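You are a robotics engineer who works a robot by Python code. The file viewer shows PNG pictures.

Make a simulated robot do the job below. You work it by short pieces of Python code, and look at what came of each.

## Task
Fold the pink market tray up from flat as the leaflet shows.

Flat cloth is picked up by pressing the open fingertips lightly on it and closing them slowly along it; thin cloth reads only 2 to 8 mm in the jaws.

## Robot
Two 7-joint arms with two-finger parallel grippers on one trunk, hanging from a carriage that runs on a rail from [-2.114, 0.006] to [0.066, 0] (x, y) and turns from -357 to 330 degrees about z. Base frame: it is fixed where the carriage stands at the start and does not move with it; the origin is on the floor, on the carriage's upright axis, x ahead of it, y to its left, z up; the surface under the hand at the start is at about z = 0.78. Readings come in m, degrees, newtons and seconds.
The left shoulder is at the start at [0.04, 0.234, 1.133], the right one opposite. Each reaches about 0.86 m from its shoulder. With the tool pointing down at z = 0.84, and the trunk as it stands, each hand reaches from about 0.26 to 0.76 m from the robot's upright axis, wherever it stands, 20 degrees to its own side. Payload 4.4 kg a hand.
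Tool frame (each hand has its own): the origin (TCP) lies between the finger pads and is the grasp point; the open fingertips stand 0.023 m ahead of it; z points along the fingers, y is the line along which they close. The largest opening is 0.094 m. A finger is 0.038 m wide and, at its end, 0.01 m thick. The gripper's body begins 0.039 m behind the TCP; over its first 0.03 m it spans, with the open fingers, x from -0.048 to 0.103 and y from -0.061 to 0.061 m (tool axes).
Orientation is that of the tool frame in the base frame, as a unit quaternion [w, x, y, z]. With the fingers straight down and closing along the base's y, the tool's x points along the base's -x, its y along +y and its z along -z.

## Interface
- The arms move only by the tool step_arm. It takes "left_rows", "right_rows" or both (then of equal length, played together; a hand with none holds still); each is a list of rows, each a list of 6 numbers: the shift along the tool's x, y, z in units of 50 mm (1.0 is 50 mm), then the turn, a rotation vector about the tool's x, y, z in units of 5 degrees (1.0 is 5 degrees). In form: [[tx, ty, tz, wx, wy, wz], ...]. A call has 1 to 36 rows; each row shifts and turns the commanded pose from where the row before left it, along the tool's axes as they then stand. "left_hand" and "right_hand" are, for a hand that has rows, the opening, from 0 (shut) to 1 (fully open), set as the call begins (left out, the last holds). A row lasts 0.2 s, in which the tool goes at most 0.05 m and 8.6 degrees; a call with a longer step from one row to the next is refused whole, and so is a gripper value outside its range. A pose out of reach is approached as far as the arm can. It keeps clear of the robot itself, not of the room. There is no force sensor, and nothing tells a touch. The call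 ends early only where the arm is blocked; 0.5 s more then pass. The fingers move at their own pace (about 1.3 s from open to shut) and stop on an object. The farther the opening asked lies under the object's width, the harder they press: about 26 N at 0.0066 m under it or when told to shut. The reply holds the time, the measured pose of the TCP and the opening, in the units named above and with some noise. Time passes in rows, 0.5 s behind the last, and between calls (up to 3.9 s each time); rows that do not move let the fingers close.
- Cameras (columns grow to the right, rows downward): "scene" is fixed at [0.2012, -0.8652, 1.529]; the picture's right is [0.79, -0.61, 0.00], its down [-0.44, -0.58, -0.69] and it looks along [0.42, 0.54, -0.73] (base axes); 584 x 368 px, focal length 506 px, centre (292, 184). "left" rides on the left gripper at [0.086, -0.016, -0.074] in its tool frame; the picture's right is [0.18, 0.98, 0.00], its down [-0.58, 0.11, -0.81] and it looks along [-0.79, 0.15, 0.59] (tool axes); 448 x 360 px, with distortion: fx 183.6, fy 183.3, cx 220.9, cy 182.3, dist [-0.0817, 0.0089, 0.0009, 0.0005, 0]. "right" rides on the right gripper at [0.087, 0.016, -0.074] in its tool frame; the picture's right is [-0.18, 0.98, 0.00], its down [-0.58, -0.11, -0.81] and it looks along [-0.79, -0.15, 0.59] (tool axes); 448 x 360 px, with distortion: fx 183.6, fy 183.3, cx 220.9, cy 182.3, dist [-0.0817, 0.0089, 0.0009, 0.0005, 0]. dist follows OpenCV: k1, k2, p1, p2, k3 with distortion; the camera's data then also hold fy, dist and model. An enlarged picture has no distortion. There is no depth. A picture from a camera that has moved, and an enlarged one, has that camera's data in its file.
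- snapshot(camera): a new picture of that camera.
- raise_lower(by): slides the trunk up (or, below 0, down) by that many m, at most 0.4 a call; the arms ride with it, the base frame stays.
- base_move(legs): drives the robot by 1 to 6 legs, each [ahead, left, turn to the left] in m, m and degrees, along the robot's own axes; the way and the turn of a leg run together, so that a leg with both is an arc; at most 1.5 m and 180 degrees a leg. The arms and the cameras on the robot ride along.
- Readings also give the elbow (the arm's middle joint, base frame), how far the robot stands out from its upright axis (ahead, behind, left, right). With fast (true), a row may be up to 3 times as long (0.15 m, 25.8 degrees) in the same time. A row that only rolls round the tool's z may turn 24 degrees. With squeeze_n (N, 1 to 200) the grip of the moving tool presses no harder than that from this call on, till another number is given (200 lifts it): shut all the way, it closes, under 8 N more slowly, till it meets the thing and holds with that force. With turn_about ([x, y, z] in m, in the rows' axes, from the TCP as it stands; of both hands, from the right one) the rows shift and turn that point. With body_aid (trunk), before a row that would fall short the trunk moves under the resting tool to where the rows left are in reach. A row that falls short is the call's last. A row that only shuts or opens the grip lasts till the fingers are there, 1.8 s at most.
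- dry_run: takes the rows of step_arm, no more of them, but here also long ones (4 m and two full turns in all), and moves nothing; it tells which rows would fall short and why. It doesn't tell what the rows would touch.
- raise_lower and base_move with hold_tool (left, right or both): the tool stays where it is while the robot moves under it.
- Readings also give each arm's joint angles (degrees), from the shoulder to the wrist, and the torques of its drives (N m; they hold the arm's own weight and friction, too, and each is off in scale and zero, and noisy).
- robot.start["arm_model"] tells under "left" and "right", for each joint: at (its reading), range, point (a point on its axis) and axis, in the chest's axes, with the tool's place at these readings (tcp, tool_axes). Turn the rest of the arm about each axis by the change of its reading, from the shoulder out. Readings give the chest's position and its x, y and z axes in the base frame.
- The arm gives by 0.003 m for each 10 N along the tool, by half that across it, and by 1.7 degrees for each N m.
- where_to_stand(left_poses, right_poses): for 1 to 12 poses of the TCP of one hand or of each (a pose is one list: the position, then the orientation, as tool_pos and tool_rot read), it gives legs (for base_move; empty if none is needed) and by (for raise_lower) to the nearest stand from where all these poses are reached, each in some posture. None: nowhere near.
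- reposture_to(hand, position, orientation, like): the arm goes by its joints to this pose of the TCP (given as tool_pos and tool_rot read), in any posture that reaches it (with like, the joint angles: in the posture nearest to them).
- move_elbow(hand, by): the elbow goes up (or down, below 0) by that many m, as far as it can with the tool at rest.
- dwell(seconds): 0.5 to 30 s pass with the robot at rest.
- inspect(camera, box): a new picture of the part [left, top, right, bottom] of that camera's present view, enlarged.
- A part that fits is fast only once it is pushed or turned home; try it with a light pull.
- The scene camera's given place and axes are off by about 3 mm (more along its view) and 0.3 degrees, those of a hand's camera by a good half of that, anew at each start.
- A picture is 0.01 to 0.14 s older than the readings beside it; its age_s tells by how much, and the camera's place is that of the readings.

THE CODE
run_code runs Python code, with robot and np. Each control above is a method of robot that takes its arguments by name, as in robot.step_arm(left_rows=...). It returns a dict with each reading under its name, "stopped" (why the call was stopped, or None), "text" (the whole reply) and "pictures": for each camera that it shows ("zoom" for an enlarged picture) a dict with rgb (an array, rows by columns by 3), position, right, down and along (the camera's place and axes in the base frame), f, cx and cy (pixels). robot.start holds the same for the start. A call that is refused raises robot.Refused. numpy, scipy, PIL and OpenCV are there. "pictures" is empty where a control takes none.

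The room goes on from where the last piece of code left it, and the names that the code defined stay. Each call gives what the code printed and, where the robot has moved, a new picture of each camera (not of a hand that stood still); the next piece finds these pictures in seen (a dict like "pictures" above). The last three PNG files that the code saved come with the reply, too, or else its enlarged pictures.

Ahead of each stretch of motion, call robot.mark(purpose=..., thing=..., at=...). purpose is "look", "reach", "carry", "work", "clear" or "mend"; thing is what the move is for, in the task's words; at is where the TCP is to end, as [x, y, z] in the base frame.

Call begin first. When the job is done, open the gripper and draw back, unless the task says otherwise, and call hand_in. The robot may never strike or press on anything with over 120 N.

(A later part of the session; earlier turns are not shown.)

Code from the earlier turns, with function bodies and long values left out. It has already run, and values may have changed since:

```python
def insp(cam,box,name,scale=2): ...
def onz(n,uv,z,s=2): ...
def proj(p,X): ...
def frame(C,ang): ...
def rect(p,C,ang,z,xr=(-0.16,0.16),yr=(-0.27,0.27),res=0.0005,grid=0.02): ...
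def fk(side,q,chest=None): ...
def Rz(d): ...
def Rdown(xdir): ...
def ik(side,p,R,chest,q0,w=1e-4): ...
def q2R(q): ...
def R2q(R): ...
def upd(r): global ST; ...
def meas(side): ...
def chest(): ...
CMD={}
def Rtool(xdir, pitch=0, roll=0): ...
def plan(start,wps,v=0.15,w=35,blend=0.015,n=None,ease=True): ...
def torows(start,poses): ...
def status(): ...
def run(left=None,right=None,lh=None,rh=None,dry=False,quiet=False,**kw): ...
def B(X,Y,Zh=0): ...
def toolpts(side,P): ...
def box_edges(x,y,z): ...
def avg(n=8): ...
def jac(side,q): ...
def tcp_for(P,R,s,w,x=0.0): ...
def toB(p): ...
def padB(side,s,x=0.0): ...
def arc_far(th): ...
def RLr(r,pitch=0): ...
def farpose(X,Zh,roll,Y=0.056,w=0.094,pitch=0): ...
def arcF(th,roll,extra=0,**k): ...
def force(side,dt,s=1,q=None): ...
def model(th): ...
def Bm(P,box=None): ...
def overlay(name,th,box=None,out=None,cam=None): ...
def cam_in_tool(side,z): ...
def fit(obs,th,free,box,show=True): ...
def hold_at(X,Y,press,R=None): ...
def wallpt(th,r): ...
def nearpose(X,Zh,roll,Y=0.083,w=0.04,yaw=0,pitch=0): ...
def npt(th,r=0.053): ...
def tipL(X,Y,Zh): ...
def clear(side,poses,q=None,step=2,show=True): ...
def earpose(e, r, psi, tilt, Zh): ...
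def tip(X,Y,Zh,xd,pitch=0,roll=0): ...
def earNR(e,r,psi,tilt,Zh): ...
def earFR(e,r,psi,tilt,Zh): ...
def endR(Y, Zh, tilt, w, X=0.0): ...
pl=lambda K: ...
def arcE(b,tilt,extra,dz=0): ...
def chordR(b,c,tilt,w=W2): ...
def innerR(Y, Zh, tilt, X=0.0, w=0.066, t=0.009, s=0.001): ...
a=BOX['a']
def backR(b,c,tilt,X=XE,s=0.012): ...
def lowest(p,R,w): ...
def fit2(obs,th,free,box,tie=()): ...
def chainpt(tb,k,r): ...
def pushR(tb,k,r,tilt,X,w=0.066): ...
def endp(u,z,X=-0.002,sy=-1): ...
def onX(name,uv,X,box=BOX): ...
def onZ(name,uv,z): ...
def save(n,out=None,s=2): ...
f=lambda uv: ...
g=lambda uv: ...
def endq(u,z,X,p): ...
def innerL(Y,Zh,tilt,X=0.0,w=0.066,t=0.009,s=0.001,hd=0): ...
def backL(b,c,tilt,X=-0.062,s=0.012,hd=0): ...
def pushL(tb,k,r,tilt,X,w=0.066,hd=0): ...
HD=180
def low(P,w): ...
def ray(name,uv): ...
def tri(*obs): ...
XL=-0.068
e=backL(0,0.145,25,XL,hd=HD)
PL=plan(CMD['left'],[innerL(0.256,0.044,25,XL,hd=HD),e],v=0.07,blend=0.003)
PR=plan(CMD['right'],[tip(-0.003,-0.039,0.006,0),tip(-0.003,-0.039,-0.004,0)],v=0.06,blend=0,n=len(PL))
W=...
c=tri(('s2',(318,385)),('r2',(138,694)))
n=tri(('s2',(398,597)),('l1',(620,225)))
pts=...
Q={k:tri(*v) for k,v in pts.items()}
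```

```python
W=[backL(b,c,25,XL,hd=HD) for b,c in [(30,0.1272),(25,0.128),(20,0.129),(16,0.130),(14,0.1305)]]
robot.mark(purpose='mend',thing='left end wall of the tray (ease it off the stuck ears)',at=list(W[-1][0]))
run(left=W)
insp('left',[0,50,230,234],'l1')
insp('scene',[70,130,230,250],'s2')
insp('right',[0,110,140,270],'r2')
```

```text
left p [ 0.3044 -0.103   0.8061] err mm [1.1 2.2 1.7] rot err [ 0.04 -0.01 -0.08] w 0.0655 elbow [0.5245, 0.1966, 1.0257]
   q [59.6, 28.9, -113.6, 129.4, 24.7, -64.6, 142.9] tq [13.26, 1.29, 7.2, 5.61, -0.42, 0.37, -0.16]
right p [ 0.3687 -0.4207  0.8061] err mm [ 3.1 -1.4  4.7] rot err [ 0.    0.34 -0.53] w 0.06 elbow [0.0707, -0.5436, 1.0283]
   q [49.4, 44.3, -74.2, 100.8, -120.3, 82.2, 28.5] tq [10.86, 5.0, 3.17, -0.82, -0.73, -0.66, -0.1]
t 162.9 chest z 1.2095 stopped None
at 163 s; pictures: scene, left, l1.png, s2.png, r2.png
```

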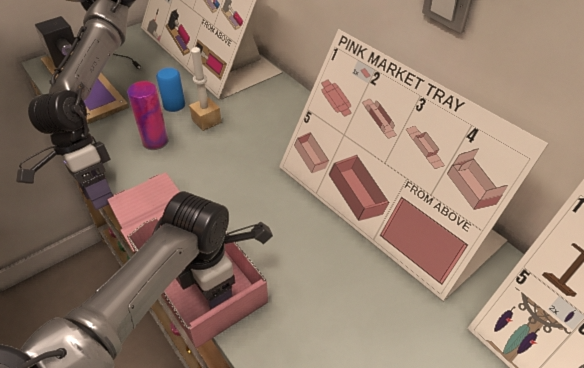

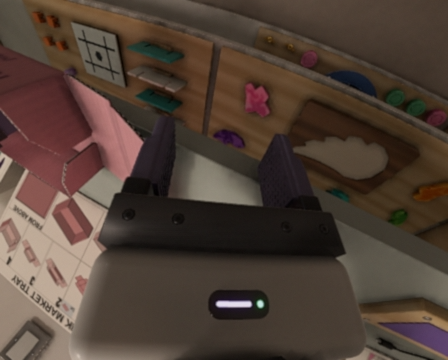

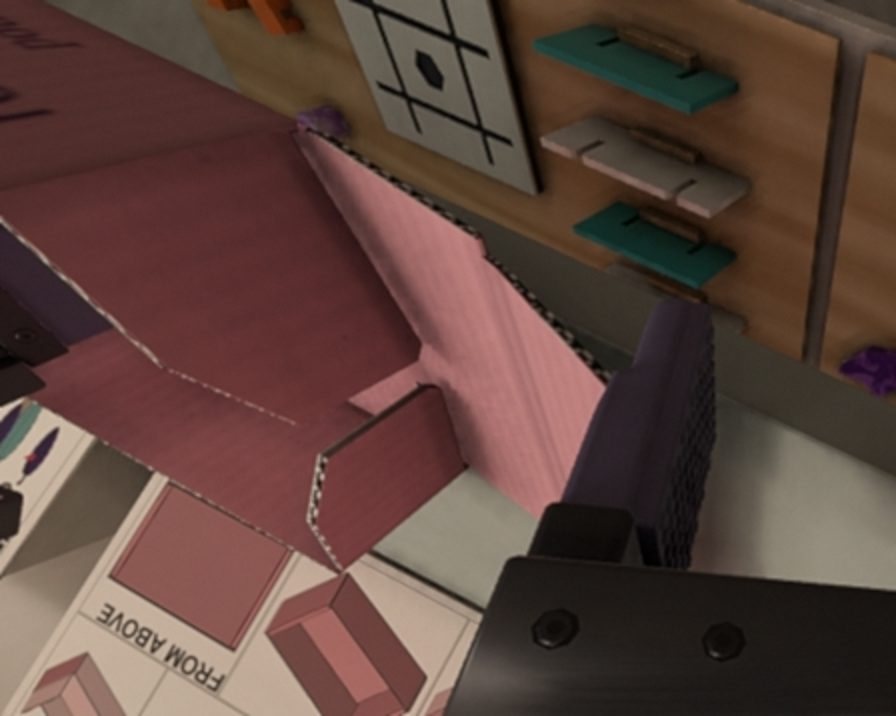

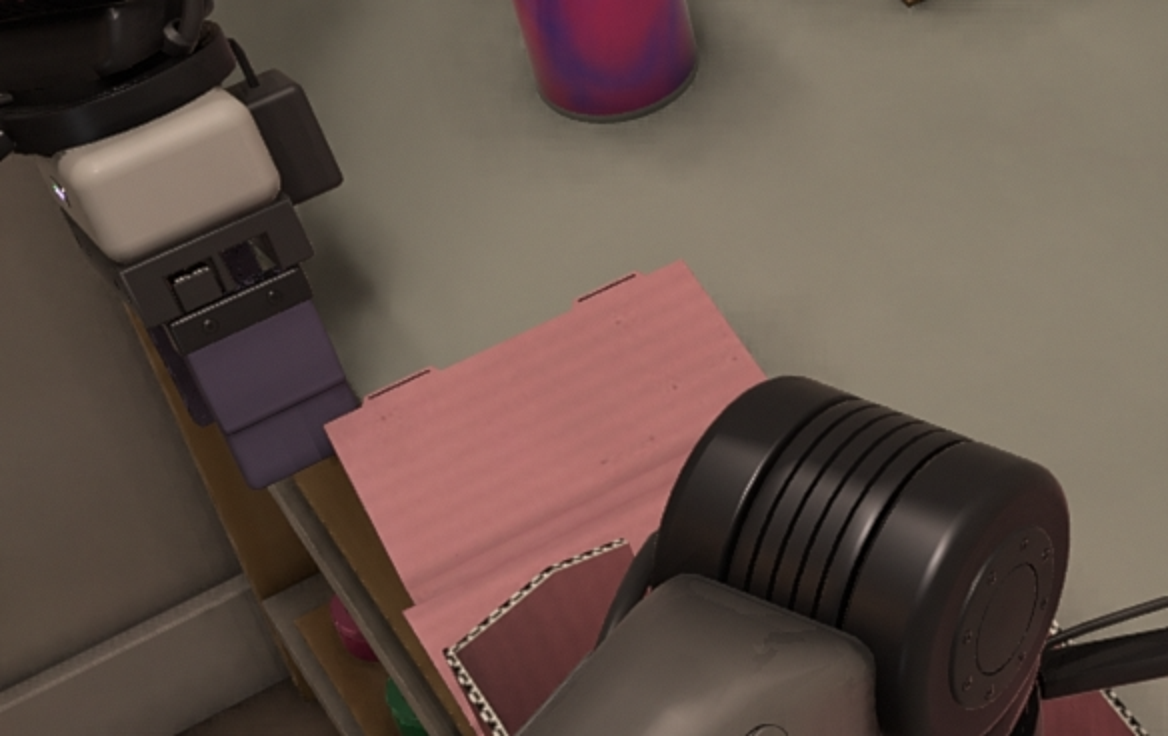

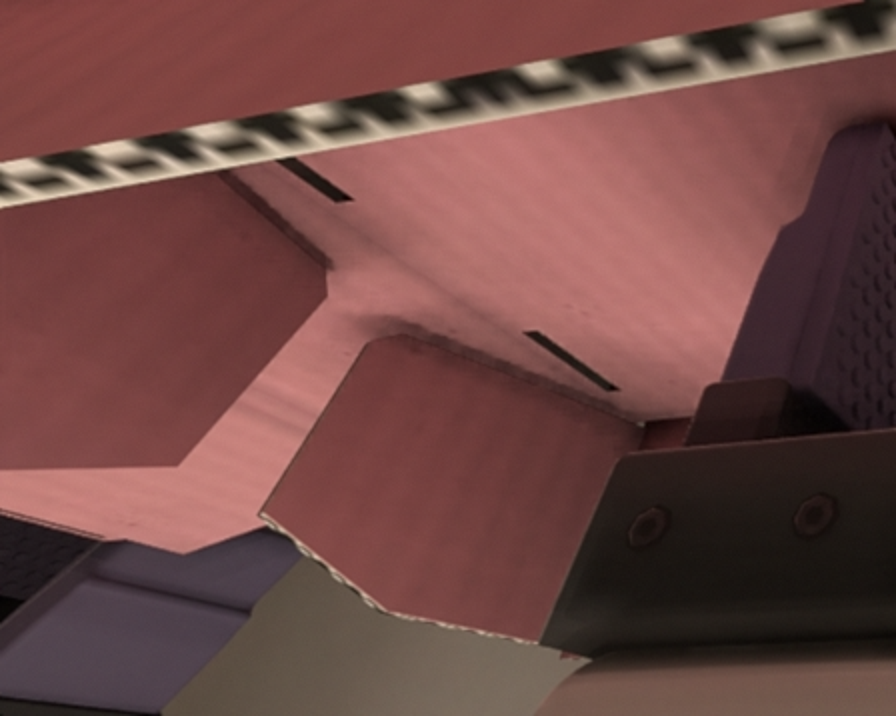

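```python
def hookR(Y0,z0,rho,w=0.092,X=-0.004):
    R=Rtool(a,0,-rho);return (B(X,Y0,z0)-R@np.array([0,w/2+0.009,0.023]),R)
W=[hookR(-0.094,0.010,0),hookR(-0.055,0.045,10),hookR(0.0,0.050,15),hookR(0.041,0.046,15),hookR(0.041,0.012,15)]
P1=plan(CMD['right'],W,v=0.10,w=30,blend=0.008)
def fing(P,w):
    for p,R in P:
        print([toB(p+R@np.array([0,y,0.023]))[1:].round(3) for y in (w/2+0.01,-w/2,-w/2-0.01)])
fing(P1,0.092);run(right=P1,dry=True)
```

```text
[array([-0.095,  0.002]), array([0.007, 0.002]), array([0.017, 0.002])]
[array([-0.091,  0.014]), array([0.011, 0.015]), array([0.021, 0.016])]
[array([-0.077,  0.026]), array([0.024, 0.034]), array([0.034, 0.035])]
[array([-0.063,  0.038]), array([0.038, 0.053]), array([0.047, 0.054])]
[array([-0.046,  0.046]), array([0.054, 0.065]), array([0.064, 0.067])]
[array([-0.026,  0.047]), array([0.074, 0.07 ]), array([0.083, 0.072])]
[array([-0.005,  0.049]), array([0.094, 0.075]), array([0.103, 0.078])]
[array([0.015, 0.048]), array([0.113, 0.075]), array([0.123, 0.077])]
[array([0.034, 0.046]), array([0.133, 0.073]), array([0.143, 0.075])]
[array([0.04 , 0.032]), array([0.139, 0.058]), array([0.148, 0.061])]
[array([0.04 , 0.018]), array([0.139, 0.044]), array([0.148, 0.047])]
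[array([0.04 , 0.012]), array([0.139, 0.038]), array([0.148, 0.041])]
every row is in reach
at 163 s; pictures: scene
```

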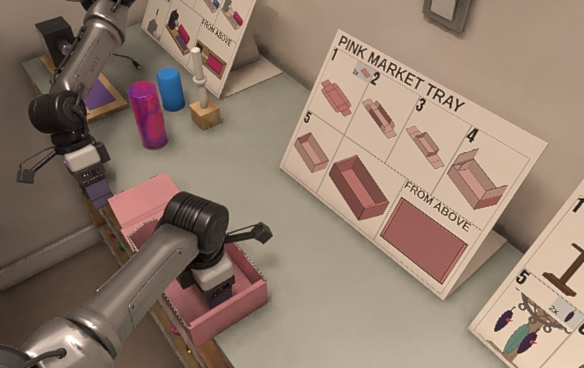

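```python
robot.mark(purpose='mend',thing='left ears of the tray (hook them in so the end wall can rise)',at=list(hookR(0.008,0,15)[0]))
run(right=P1,rh=0.092/0.094)
print(padB('right',-1),padB('right',1))
insp('right',[20,10,330,258],'r1')
insp('left',[0,50,230,234],'l1')
```

```text
left p [ 0.3045 -0.1036  0.8062] err mm [1.2 1.6 1.8] rot err [ 0.04 -0.01 -0.08] w 0.0661 elbow [0.5245, 0.1966, 1.0257]
   q [59.7, 28.9, -113.6, 129.4, 24.8, -64.6, 142.9] tq [12.21, 1.06, 6.79, 5.34, -0.33, 0.37, -0.13]
right p [ 0.3697 -0.2918  0.8278] err mm [ 4.   0.3 -3.1] rot err [-0.18  0.36 -0.49] w 0.0926 elbow [0.0994, -0.5157, 0.998]
   q [46.2, 37.1, -71.8, 108.4, -113.4, 81.7, 38.6] tq [15.99, 4.4, 6.94, 3.58, 0.03, -0.27, -0.07]
t 165.8 chest z 1.2095 stopped None
[0.0004 0.1391 0.035 ] [-0.0005  0.0496  0.0113]
at 166 s; pictures: scene, right, r1.png, l1.png
```

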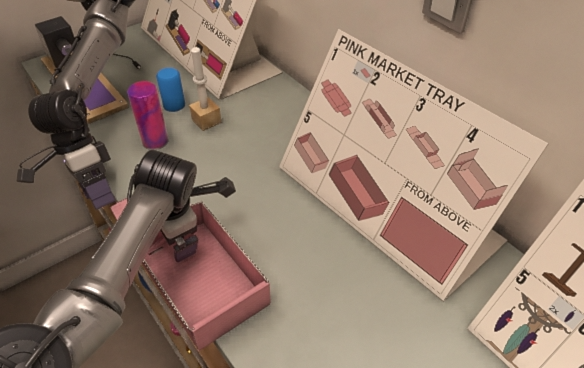

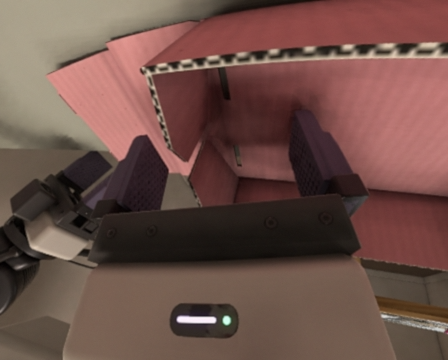

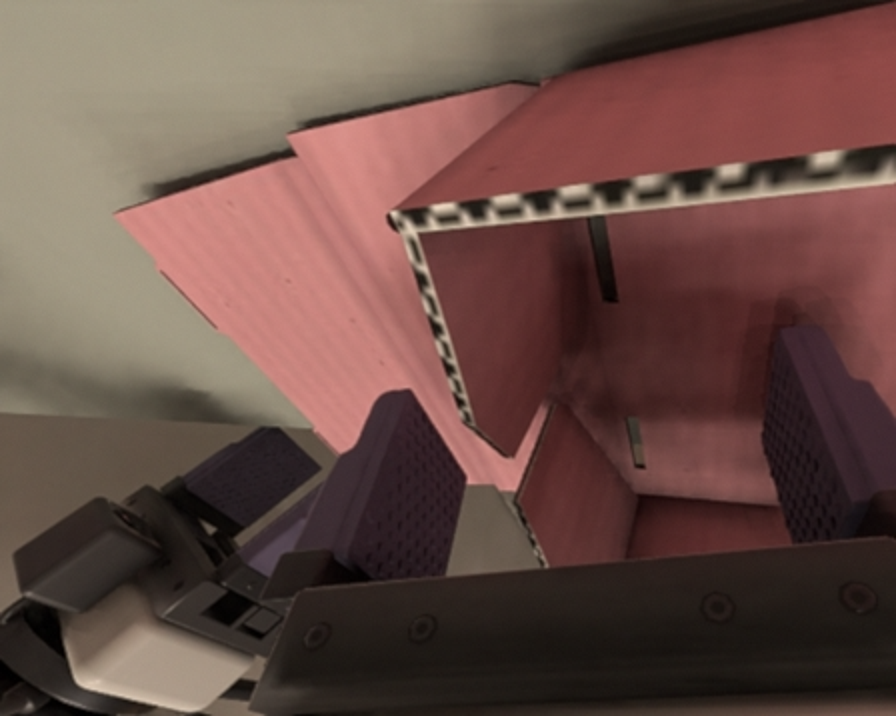

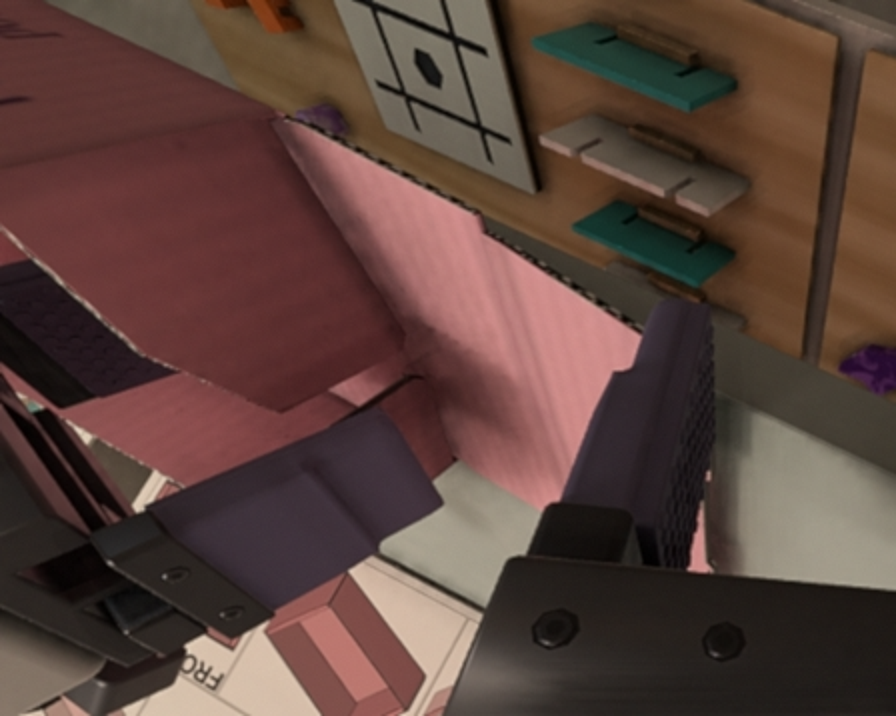

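```python
insp('scene',[100,190,300,360],'s1')
print('slots r',[onZ('r1',uv,0).round(4) for uv in [(603,303),(619,302),(625,419),(638,417),(635,468),(647,467),(637,495),(543,83)]])
print('far notch',onZ('r1',(287,135),0.003),'far corner',onZ('r1',(114,212),0.003),onZ('r1',(114,212),0.012))
print('left cam floor corner',onZ('l1',(275,118),0),onZ('l1',(455,458),0),'notch',onZ('l1',(478,213),0.003))
print(padB('left',-1))
```

```text
slots r [array([0.0223, 0.0933, 0.    ]), array([0.0223, 0.0888, 0.    ]), array([-0.0212,  0.0935,  0.    ]), array([-0.02  ,  0.0887,  0.    ]), array([-0.0478,  0.0933,  0.    ]), array([-0.0467,  0.0883,  0.    ]), array([-0.0661,  0.0947, -0.    ]), array([0.0681, 0.0969, 0.    ])]
far notch [0.069  0.1609 0.003 ] far corner [0.0602 0.2404 0.003 ] [0.0625 0.2247 0.012 ]
left cam floor corner [-0.0647  0.0999  0.    ] [0.0643 0.0991 0.    ] notch [-0.0672  0.1661  0.003 ]
[-0.0669  0.2365  0.0169]
at 166 s; pictures: s1.png
```

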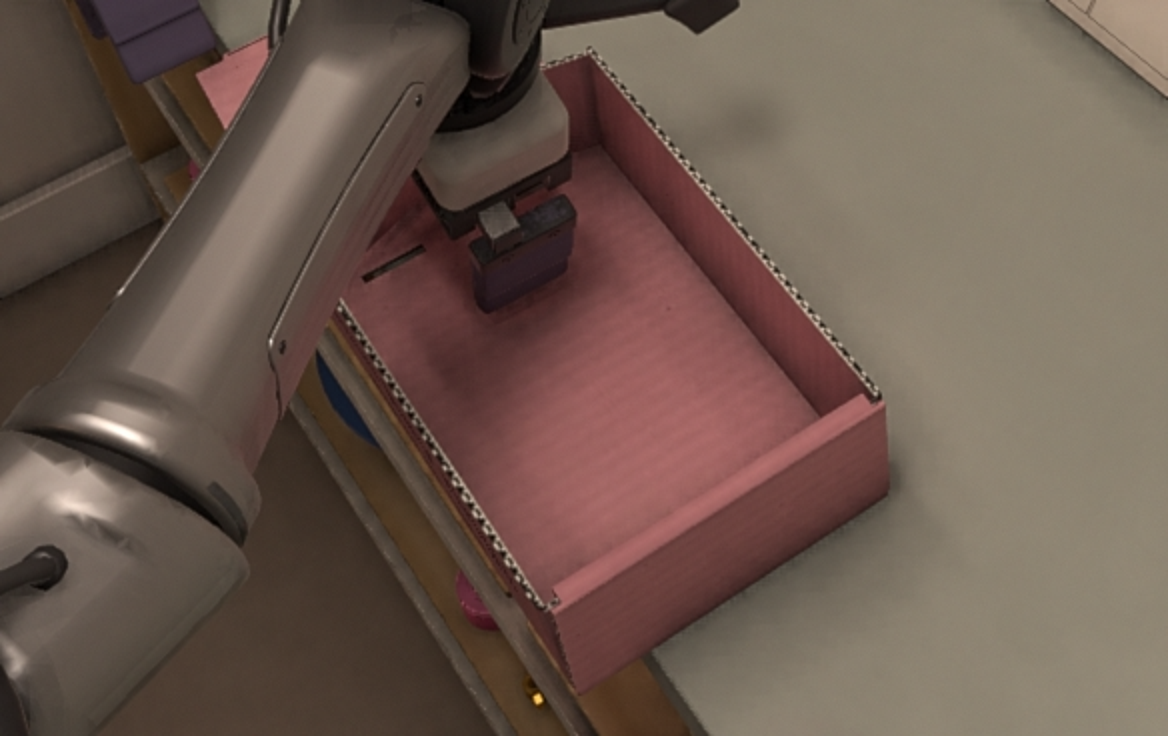

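```python
DY=-0.011
PR=[hookR(*x,15) for x in [(0.036,0.011),(0.027,0.009),(0.018,0.008),(0.010,0.006),(0.005,0.003),(0.004,-0.002),(0.004,-0.005)]]
PL=plan(CMD['left'],[innerL(0.2475,0.016,25,XL,t=0.0098,s=0.001,hd=HD),backL(1,0.142,25,XL,hd=HD)],v=0.04,blend=0.003,n=7)
print(low(PL,0.066))
run(left=PL,right=PR)
print(padB('right',-1),padB('right',1),padB('left',-1))
insp('right',[20,10,330,258],'r1')
insp('left',[0,50,230,234],'l1')
insp('scene',[70,150,190,240],'s2')
```

```text
[[-0.049  0.228  0.306 -0.018]
 [-0.049  0.233  0.31  -0.02 ]
 [-0.049  0.236  0.314 -0.025]
 [-0.049  0.235  0.313 -0.032]
 [-0.049  0.235  0.313 -0.039]
 [-0.049  0.234  0.312 -0.044]
 [-0.049  0.234  0.312 -0.046]]
left p [ 0.3047 -0.0961  0.7772] err mm [1.3 0.7 1.9] rot err [ 0.04 -0.01 -0.08] w 0.0661 elbow [0.5139, 0.2034, 1.0115]
   q [56.8, 29.5, -115.0, 126.1, 21.3, -61.8, 142.4] tq [11.39, 0.48, 6.71, 5.86, -0.22, 0.34, -0.14]
right p [ 0.3693 -0.3278  0.8173] err mm [4.  1.3 3.4] rot err [-0.98  0.51 -0.71] w 0.0903 elbow [0.0866, -0.5266, 1.0054]
   q [46.2, 39.9, -71.2, 105.5, -112.4, 80.2, 33.6] tq [12.1, 6.97, 4.07, -1.79, -1.2, -0.41, -0.23]
t 168.0 chest z 1.2091 stopped None
[0.0005 0.1019 0.0235] [-0.0008  0.0143  0.0017] [-0.0667  0.244  -0.0121]
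at 168 s; pictures: scene, right, left, r1.png, l1.png, s2.png
```

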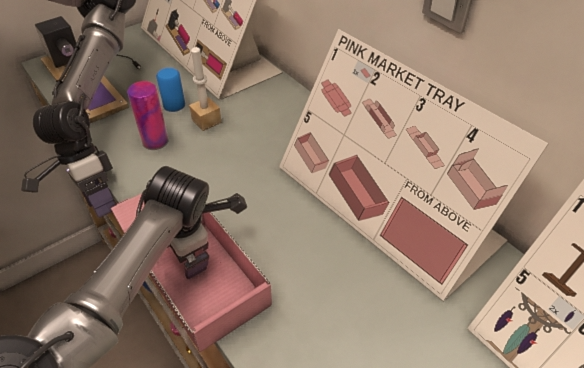

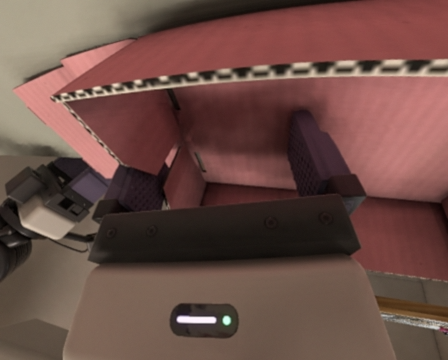

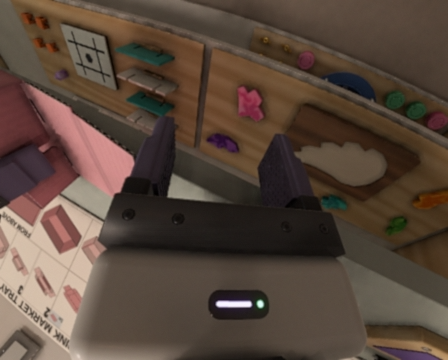

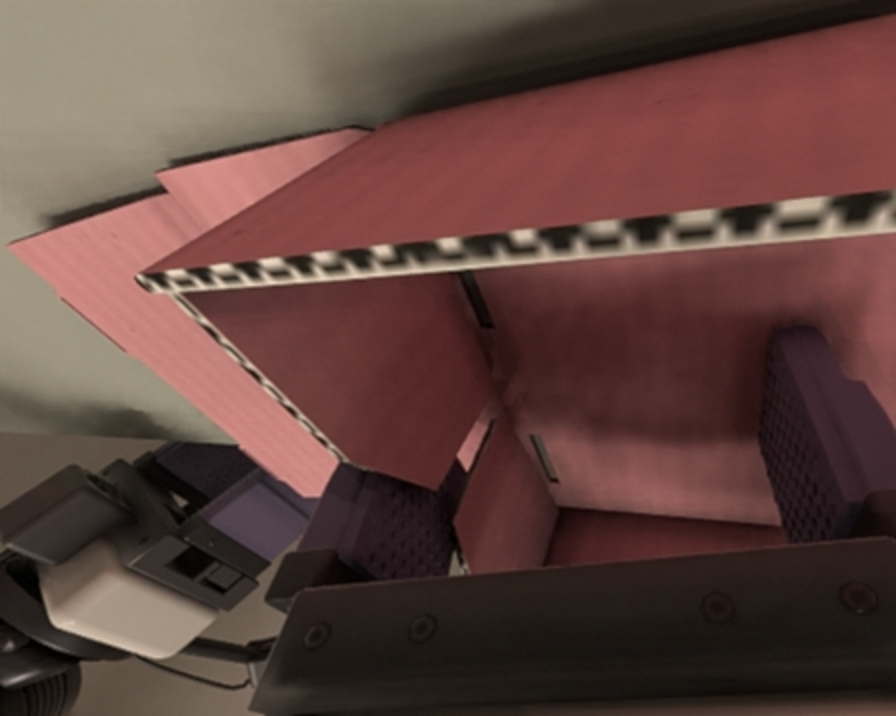

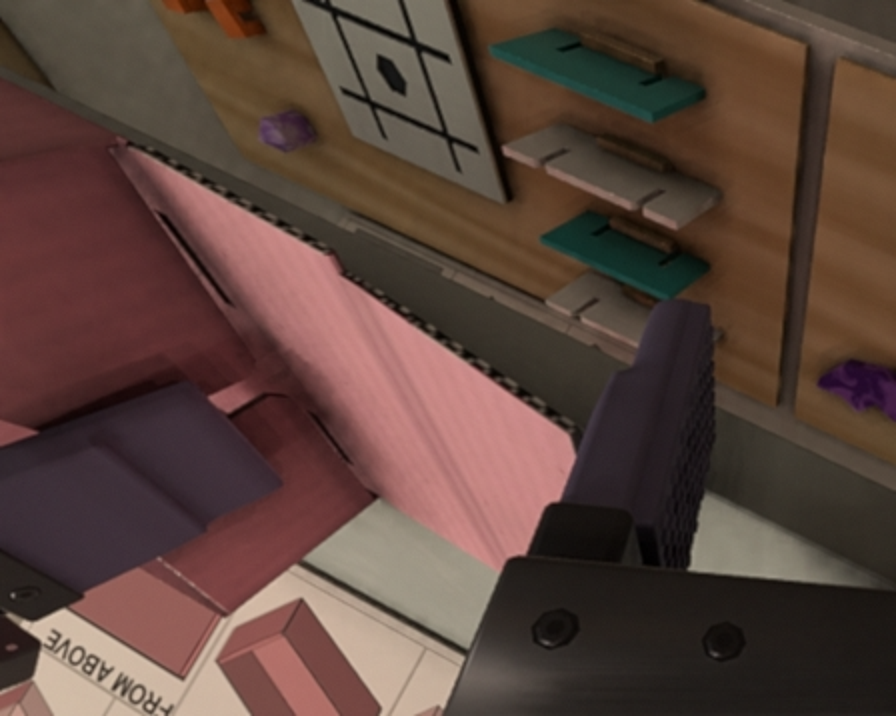

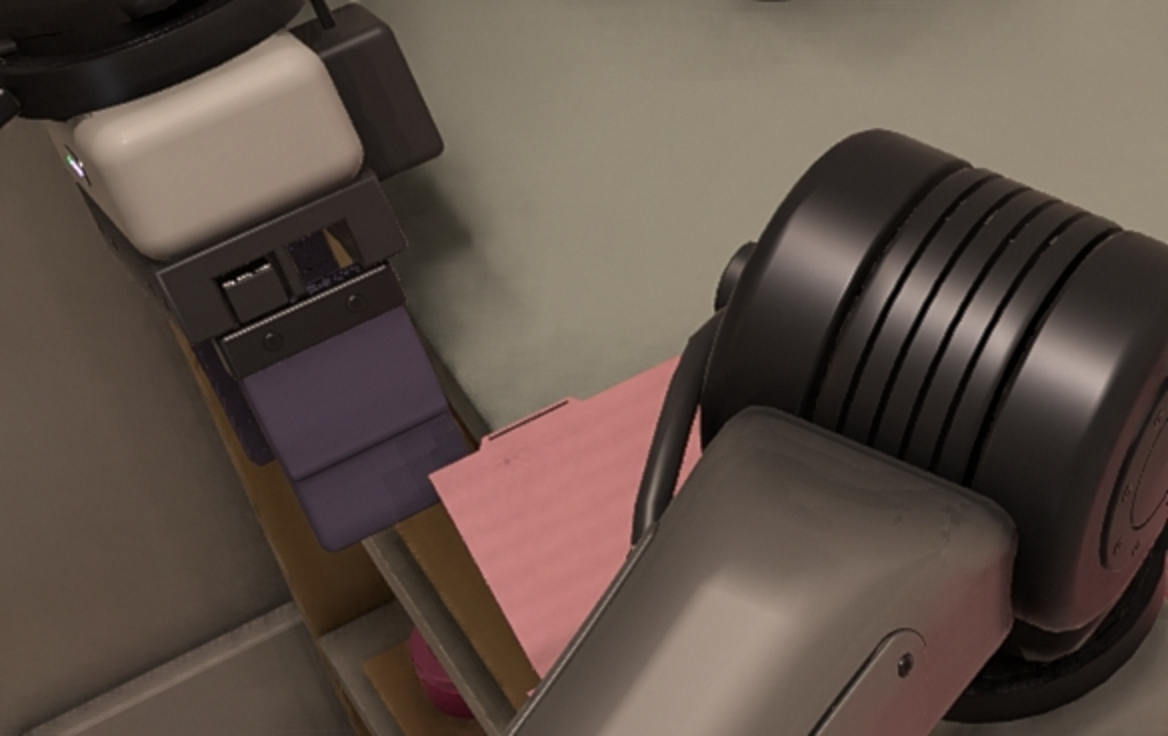

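```python
print('slots r',[onZ('r1',uv,0).round(4) for uv in [(483,328),(496,327),(529,435),(539,434),(549,483),(559,482),(558,508),(375,127)]])
print('corner',tri(('s2',(428,476)),('l1',(570,437))),'floor corner',onZ('l1',(113,152),0))
W=[backL(45,0.1275,25,XL,hd=HD),pushL(31,29,0.05,25,XL,hd=HD),pushL(36,34,0.049,25,XL,hd=HD),pushL(43,40,0.047,25,-0.055,hd=HD),pushL(50,46,0.046,25,-0.035,hd=HD)]
for p,R in W: print(toB(p+R@np.array([0,-0.042,0.022])).round(4))
```

```text
slots r [array([0.0202, 0.0911, 0.    ]), array([0.0204, 0.0868, 0.    ]), array([-0.0235,  0.0915,  0.    ]), array([-0.0228,  0.0873,  0.    ]), array([-0.0518,  0.0921,  0.    ]), array([-0.0506,  0.0873,  0.    ]), array([-0.07  ,  0.0932,  0.    ]), array([0.0671, 0.0956, 0.    ])]
corner [-0.0595  0.2273  0.0103] floor corner [-0.0631  0.0956  0.    ]
[-0.068   0.1837  0.0783]
[-0.068   0.1813  0.077 ]
[-0.068   0.1699  0.0849]
[-0.055   0.1537  0.0922]
[-0.035   0.1372  0.0973]
at 168 s; pictures: none, as the robot has not moved
```

```python
DY=-0.0125
W=[backL(3,0.136,25,XL,hd=HD),backL(4.5,0.130,25,XL,hd=HD)]+[backL(b,c,25,XL,hd=HD) for b,c in [(7,0.1285),(12,0.128),(18,0.1275),(25,0.127),(32,0.126),(39,0.125),(45,0.124)]]
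W+=[pushL(35,33,0.047,25,XL,hd=HD),pushL(40,37,0.046,25,-0.063,hd=HD),pushL(45,42,0.045,25,-0.052,hd=HD),pushL(49,45,0.045,25,-0.042,hd=HD),pushL(50,46,0.045,25,-0.038,hd=HD)]
clear('left',W)
robot.mark(purpose='work',thing='left end wall of the tray (fold it up)',at=list(W[-1][0]))
run(left=W)
insp('left',[0,30,260,238],'l1')
insp('scene',[70,130,230,250],'s2')
insp('right',[0,40,230,224],'r1')
```

```text
{'bottle': (np.float64(0.038), array([ 0.303, -0.113,  0.788]), array([0.519, 0.189, 1.016])), 'post': (np.float64(0.108), array([ 0.329, -0.194,  0.88 ]), array([0.532, 0.13 , 1.051])), 'blue': (np.float64(0.085), array([ 0.303, -0.113,  0.788]), array([0.519, 0.189, 1.016]))} q end [ 65.  20. -99. 123.  43. -70. 135.]
left p [ 0.3323 -0.1969  0.8835] err mm [-0.2 -0.1  2.6] rot err [ 0.04  0.05 -0.33] w 0.0657 elbow [0.5413, 0.1175, 1.0775]
   q [70.1, 19.2, -104.1, 123.3, 44.3, -66.7, 139.1] tq [16.85, 0.09, 9.85, 2.89, -0.72, 0.4, 0.02]
right p [ 0.3721 -0.3304  0.8176] err mm [ 6.8 -1.3  3.7] rot err [-0.98  0.06 -0.77] w 0.0912 elbow [0.0857, -0.5242, 1.0066]
   q [46.2, 40.1, -71.0, 105.3, -112.3, 80.0, 33.2] tq [9.28, 4.93, 2.25, 0.96, 0.38, -0.16, -0.23]
t 171.3 chest z 1.2099 stopped None
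at 171 s; pictures: scene, right, left, l1.png, s2.png, r1.png
```

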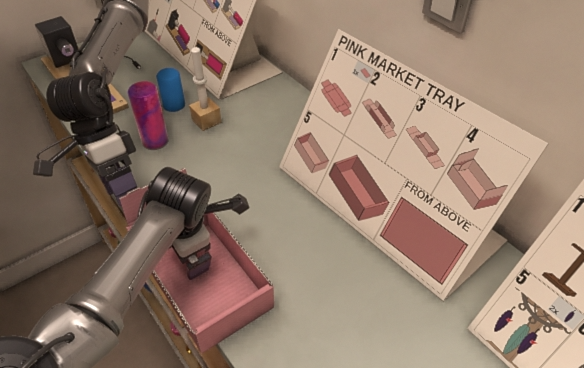

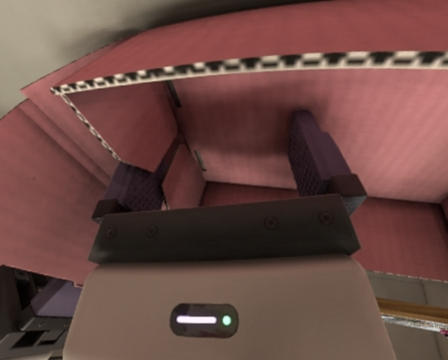

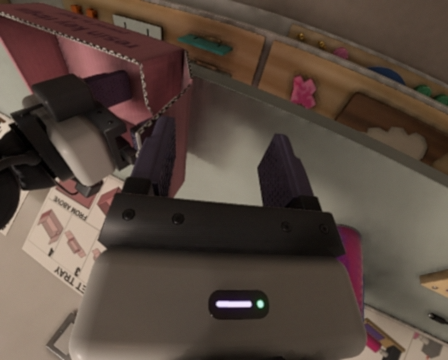

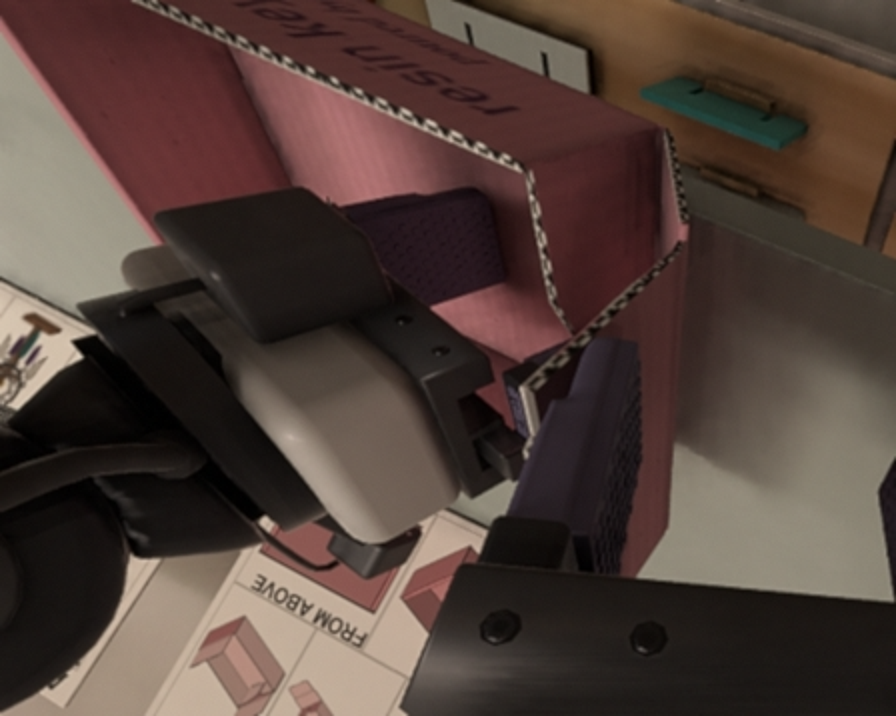

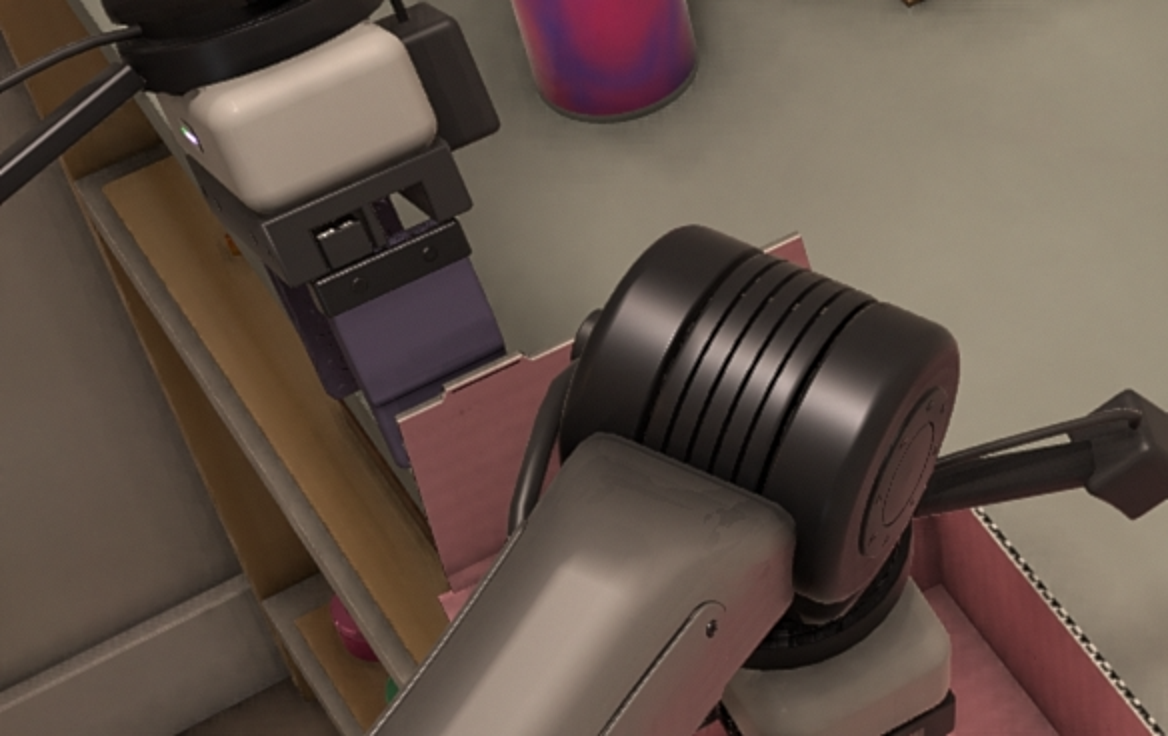

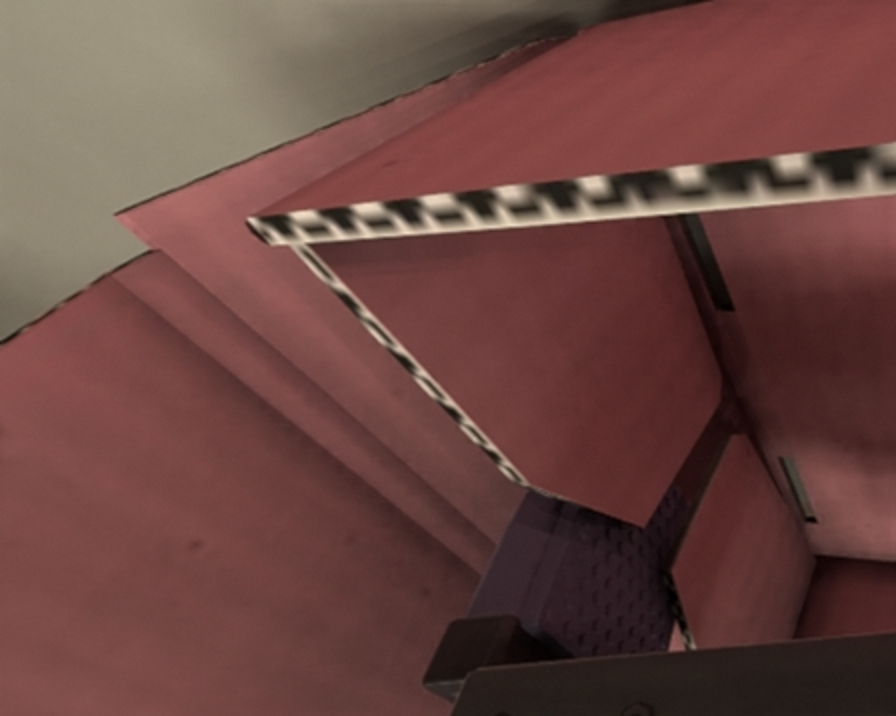

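```python
c=tri(('s2',(398,417)),('l1',(523,385)));n=tri(('s2',(438,597)),('l1',(686,226)))
print('corner',c.round(4),'notch',n.round(4))
sl=[onZ('r1',uv,0).round(4) for uv in [(716,310),(735,309),(778,458),(792,457),(805,522),(818,521)]];print(sl)
print('floor corner l',onZ('l1',(660,128),0))
yc=np.mean([s[1] for s in sl])+0.0064
print('crease',yc,'E',np.degrees(np.arctan2(n[2],n[1]-yc)),'I dir',np.degrees(np.arctan2(c[2]-n[2],c[1]-n[1])))
p,R=meas('left');print('left tip back',toB(p+R@np.array([0,-0.042,0.022])))
print(padB('right',-1),padB('right',1))
insp('scene',[120,190,320,360],'s1')
```

```text
corner [-0.0545  0.1354  0.1173] notch [-0.061   0.1304  0.0509]
[array([0.027 , 0.0864, 0.    ]), array([0.027 , 0.0819, 0.    ]), array([-0.0166,  0.0871,  0.    ]), array([-0.0161,  0.0828,  0.    ]), array([-0.0439,  0.0875,  0.    ]), array([-0.0429,  0.0829,  0.    ])]
floor corner l [-0.0596  0.0911  0.    ]
crease 0.09116666666666666 E 52.38452592850958 I dir 85.70680220809191
left tip back [-0.0385  0.1357  0.0989]
[0.0034 0.0997 0.0239] [0.0022 0.0113 0.0018]
at 171 s; pictures: s1.png
```

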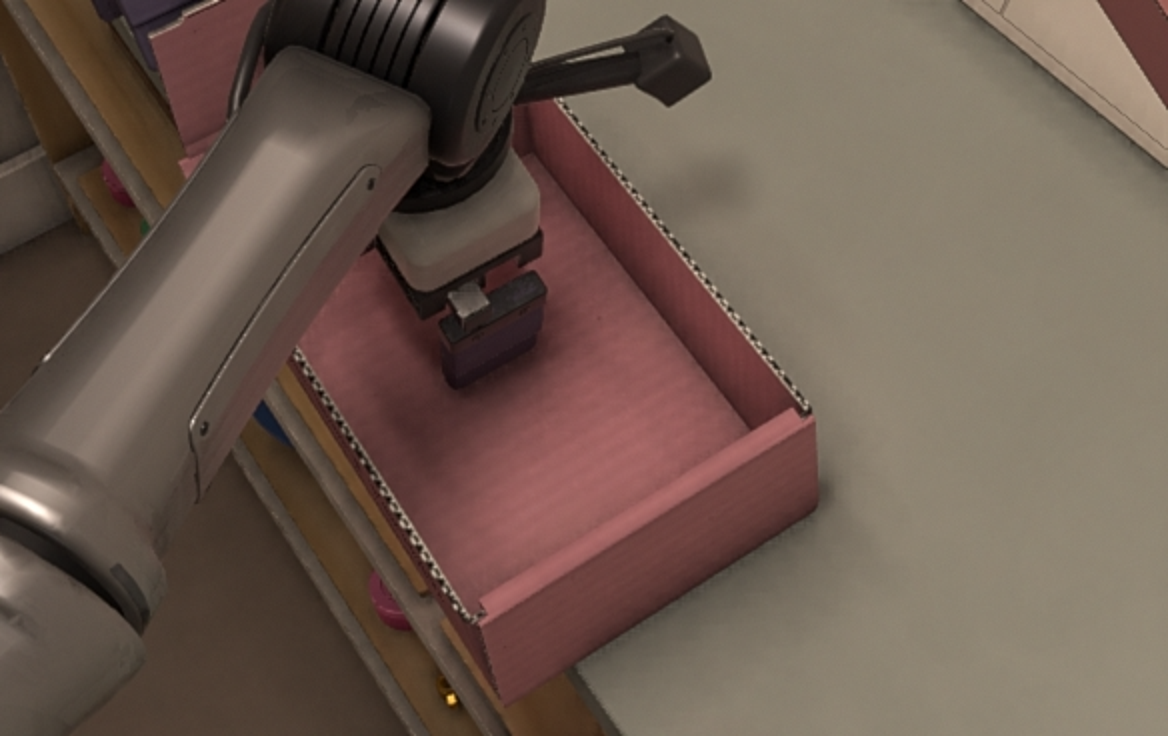

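```python
PR=[hookR(0.004,-0.0062,15,w=0.092-min(0.088,0.0145*i)) for i in range(1,8)]
robot.mark(purpose='clear',thing='left ears of the tray (draw the hooking finger out, keep holding the floor)',at=list(PR[-1][0]))
run(right=PR,rh=0.004/0.094)
print(padB('right',-1),padB('right',1))
insp('left',[0,30,260,238],'l1')
insp('scene',[70,130,230,250],'s2')
insp('right',[0,40,230,224],'r1')
```

```text
left p [ 0.3323 -0.1963  0.8827] err mm [-0.2  0.5  1.8] rot err [ 0.04 -0.01 -0.08] w 0.0655 elbow [0.5413, 0.1175, 1.0775]
   q [70.0, 19.2, -104.0, 123.2, 44.1, -66.8, 139.4] tq [15.48, -0.32, 9.48, 3.71, -0.45, 0.52, -0.16]
right p [ 0.372  -0.373   0.8058] err mm [ 7.  -1.4  4.5] rot err [-0.3   0.02 -0.54] w 0.0028 elbow [0.0692, -0.535, 1.0166]
   q [46.7, 43.3, -71.2, 100.9, -108.9, 76.9, 25.9] tq [8.94, 7.48, 2.41, -0.88, -0.57, 0.16, -0.12]
t 172.8 chest z 1.2101 stopped None
[0.0031 0.0145 0.0015] [0.0031 0.0118 0.0008]
at 173 s; pictures: scene, right, l1.png, s2.png, r1.png
```

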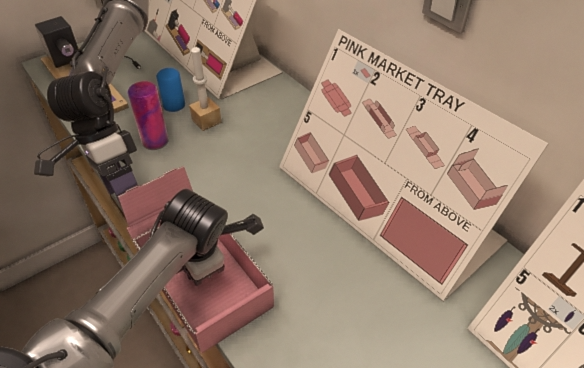

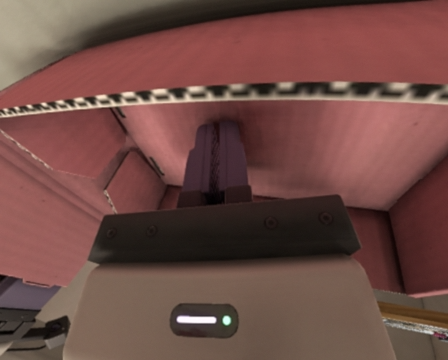

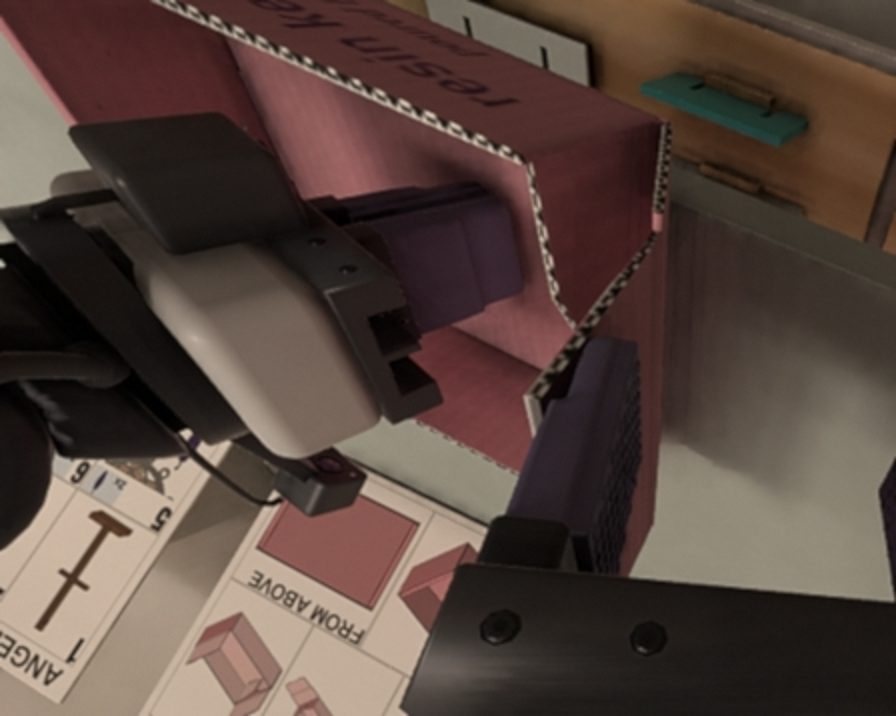

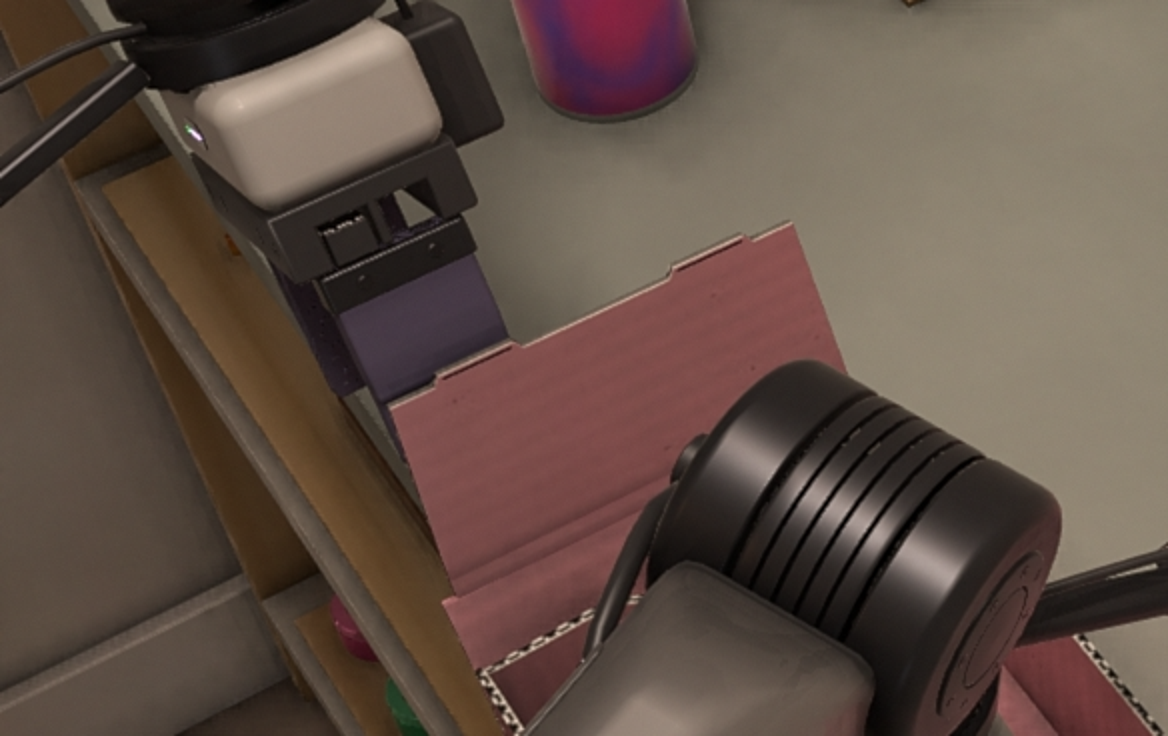

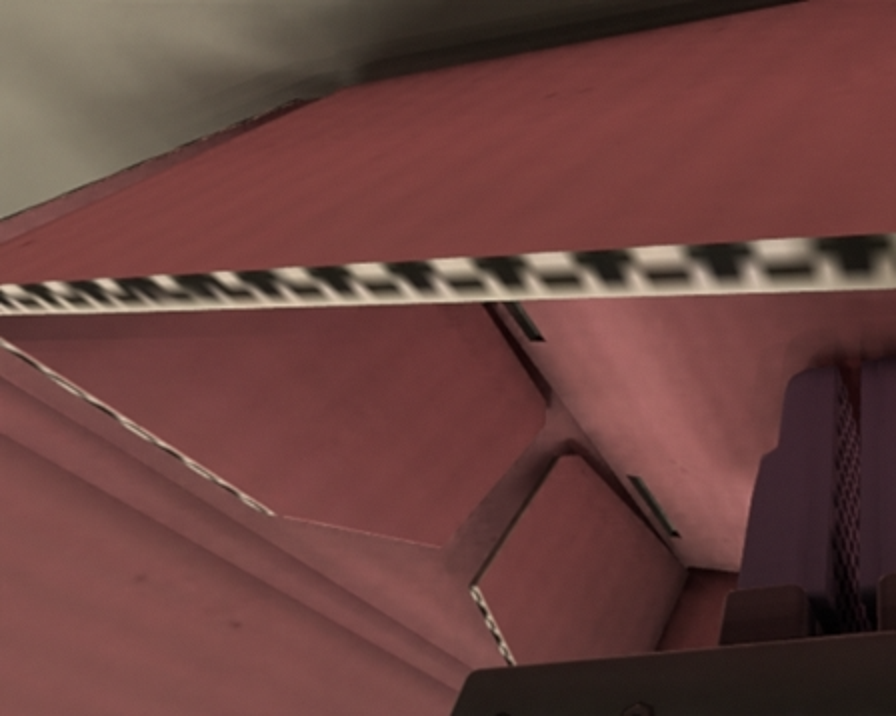

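```python
c=tri(('s2',(390,406)),('l1',(527,398)));n=tri(('s2',(442,602)),('l1',(657,222)))
print('corner',c.round(4),'notch',n.round(4))
sl=[onZ('r1',uv,0).round(4) for uv in [(530,342),(546,341),(626,476),(637,475),(670,537),(682,536)]];print(sl)
print('floor corner l',onZ('l1',(657,122),0))
print('top edge',c, onZ('s2',(792,222),c[2]))
yc=np.mean([s[1] for s in sl])+0.0064
print('crease',yc,'E',np.degrees(np.arctan2(n[2],n[1]-yc)),'I dir',np.degrees(np.arctan2(c[2]-n[2],c[1]-n[1])))
print('N wall top',[onZ('l1',uv,0.061).round(4) for uv in [(160,0),(525,160)]],'F wall top',[onZ('r1',uv,0.061).round(4) for uv in [(0,298),(890,262)]])
insp('scene',[160,230,300,360],'s1')
```

```text
corner [-0.0546  0.1397  0.1182] notch [-0.0611  0.1259  0.0535]
[array([0.0256, 0.0873, 0.    ]), array([0.0258, 0.0826, 0.    ]), array([-0.0175,  0.088 ,  0.    ]), array([-0.0168,  0.0839,  0.    ]), array([-0.0455,  0.0883,  0.    ]), array([-0.0443,  0.0833,  0.    ])]
floor corner l [-0.0609  0.0922  0.    ]
top edge [-0.0546  0.1397  0.1182] [0.0678 0.1372 0.1182]
crease 0.09196666666666667 E 57.6380570385194 I dir 77.93101598118385
N wall top [array([-0.066 , -0.0199,  0.061 ]), array([-0.065 ,  0.0941,  0.061 ])] F wall top [array([0.0733, 0.0721, 0.061 ]), array([ 0.0716, -0.0182,  0.061 ])]
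at 173 s; pictures: s1.png
```

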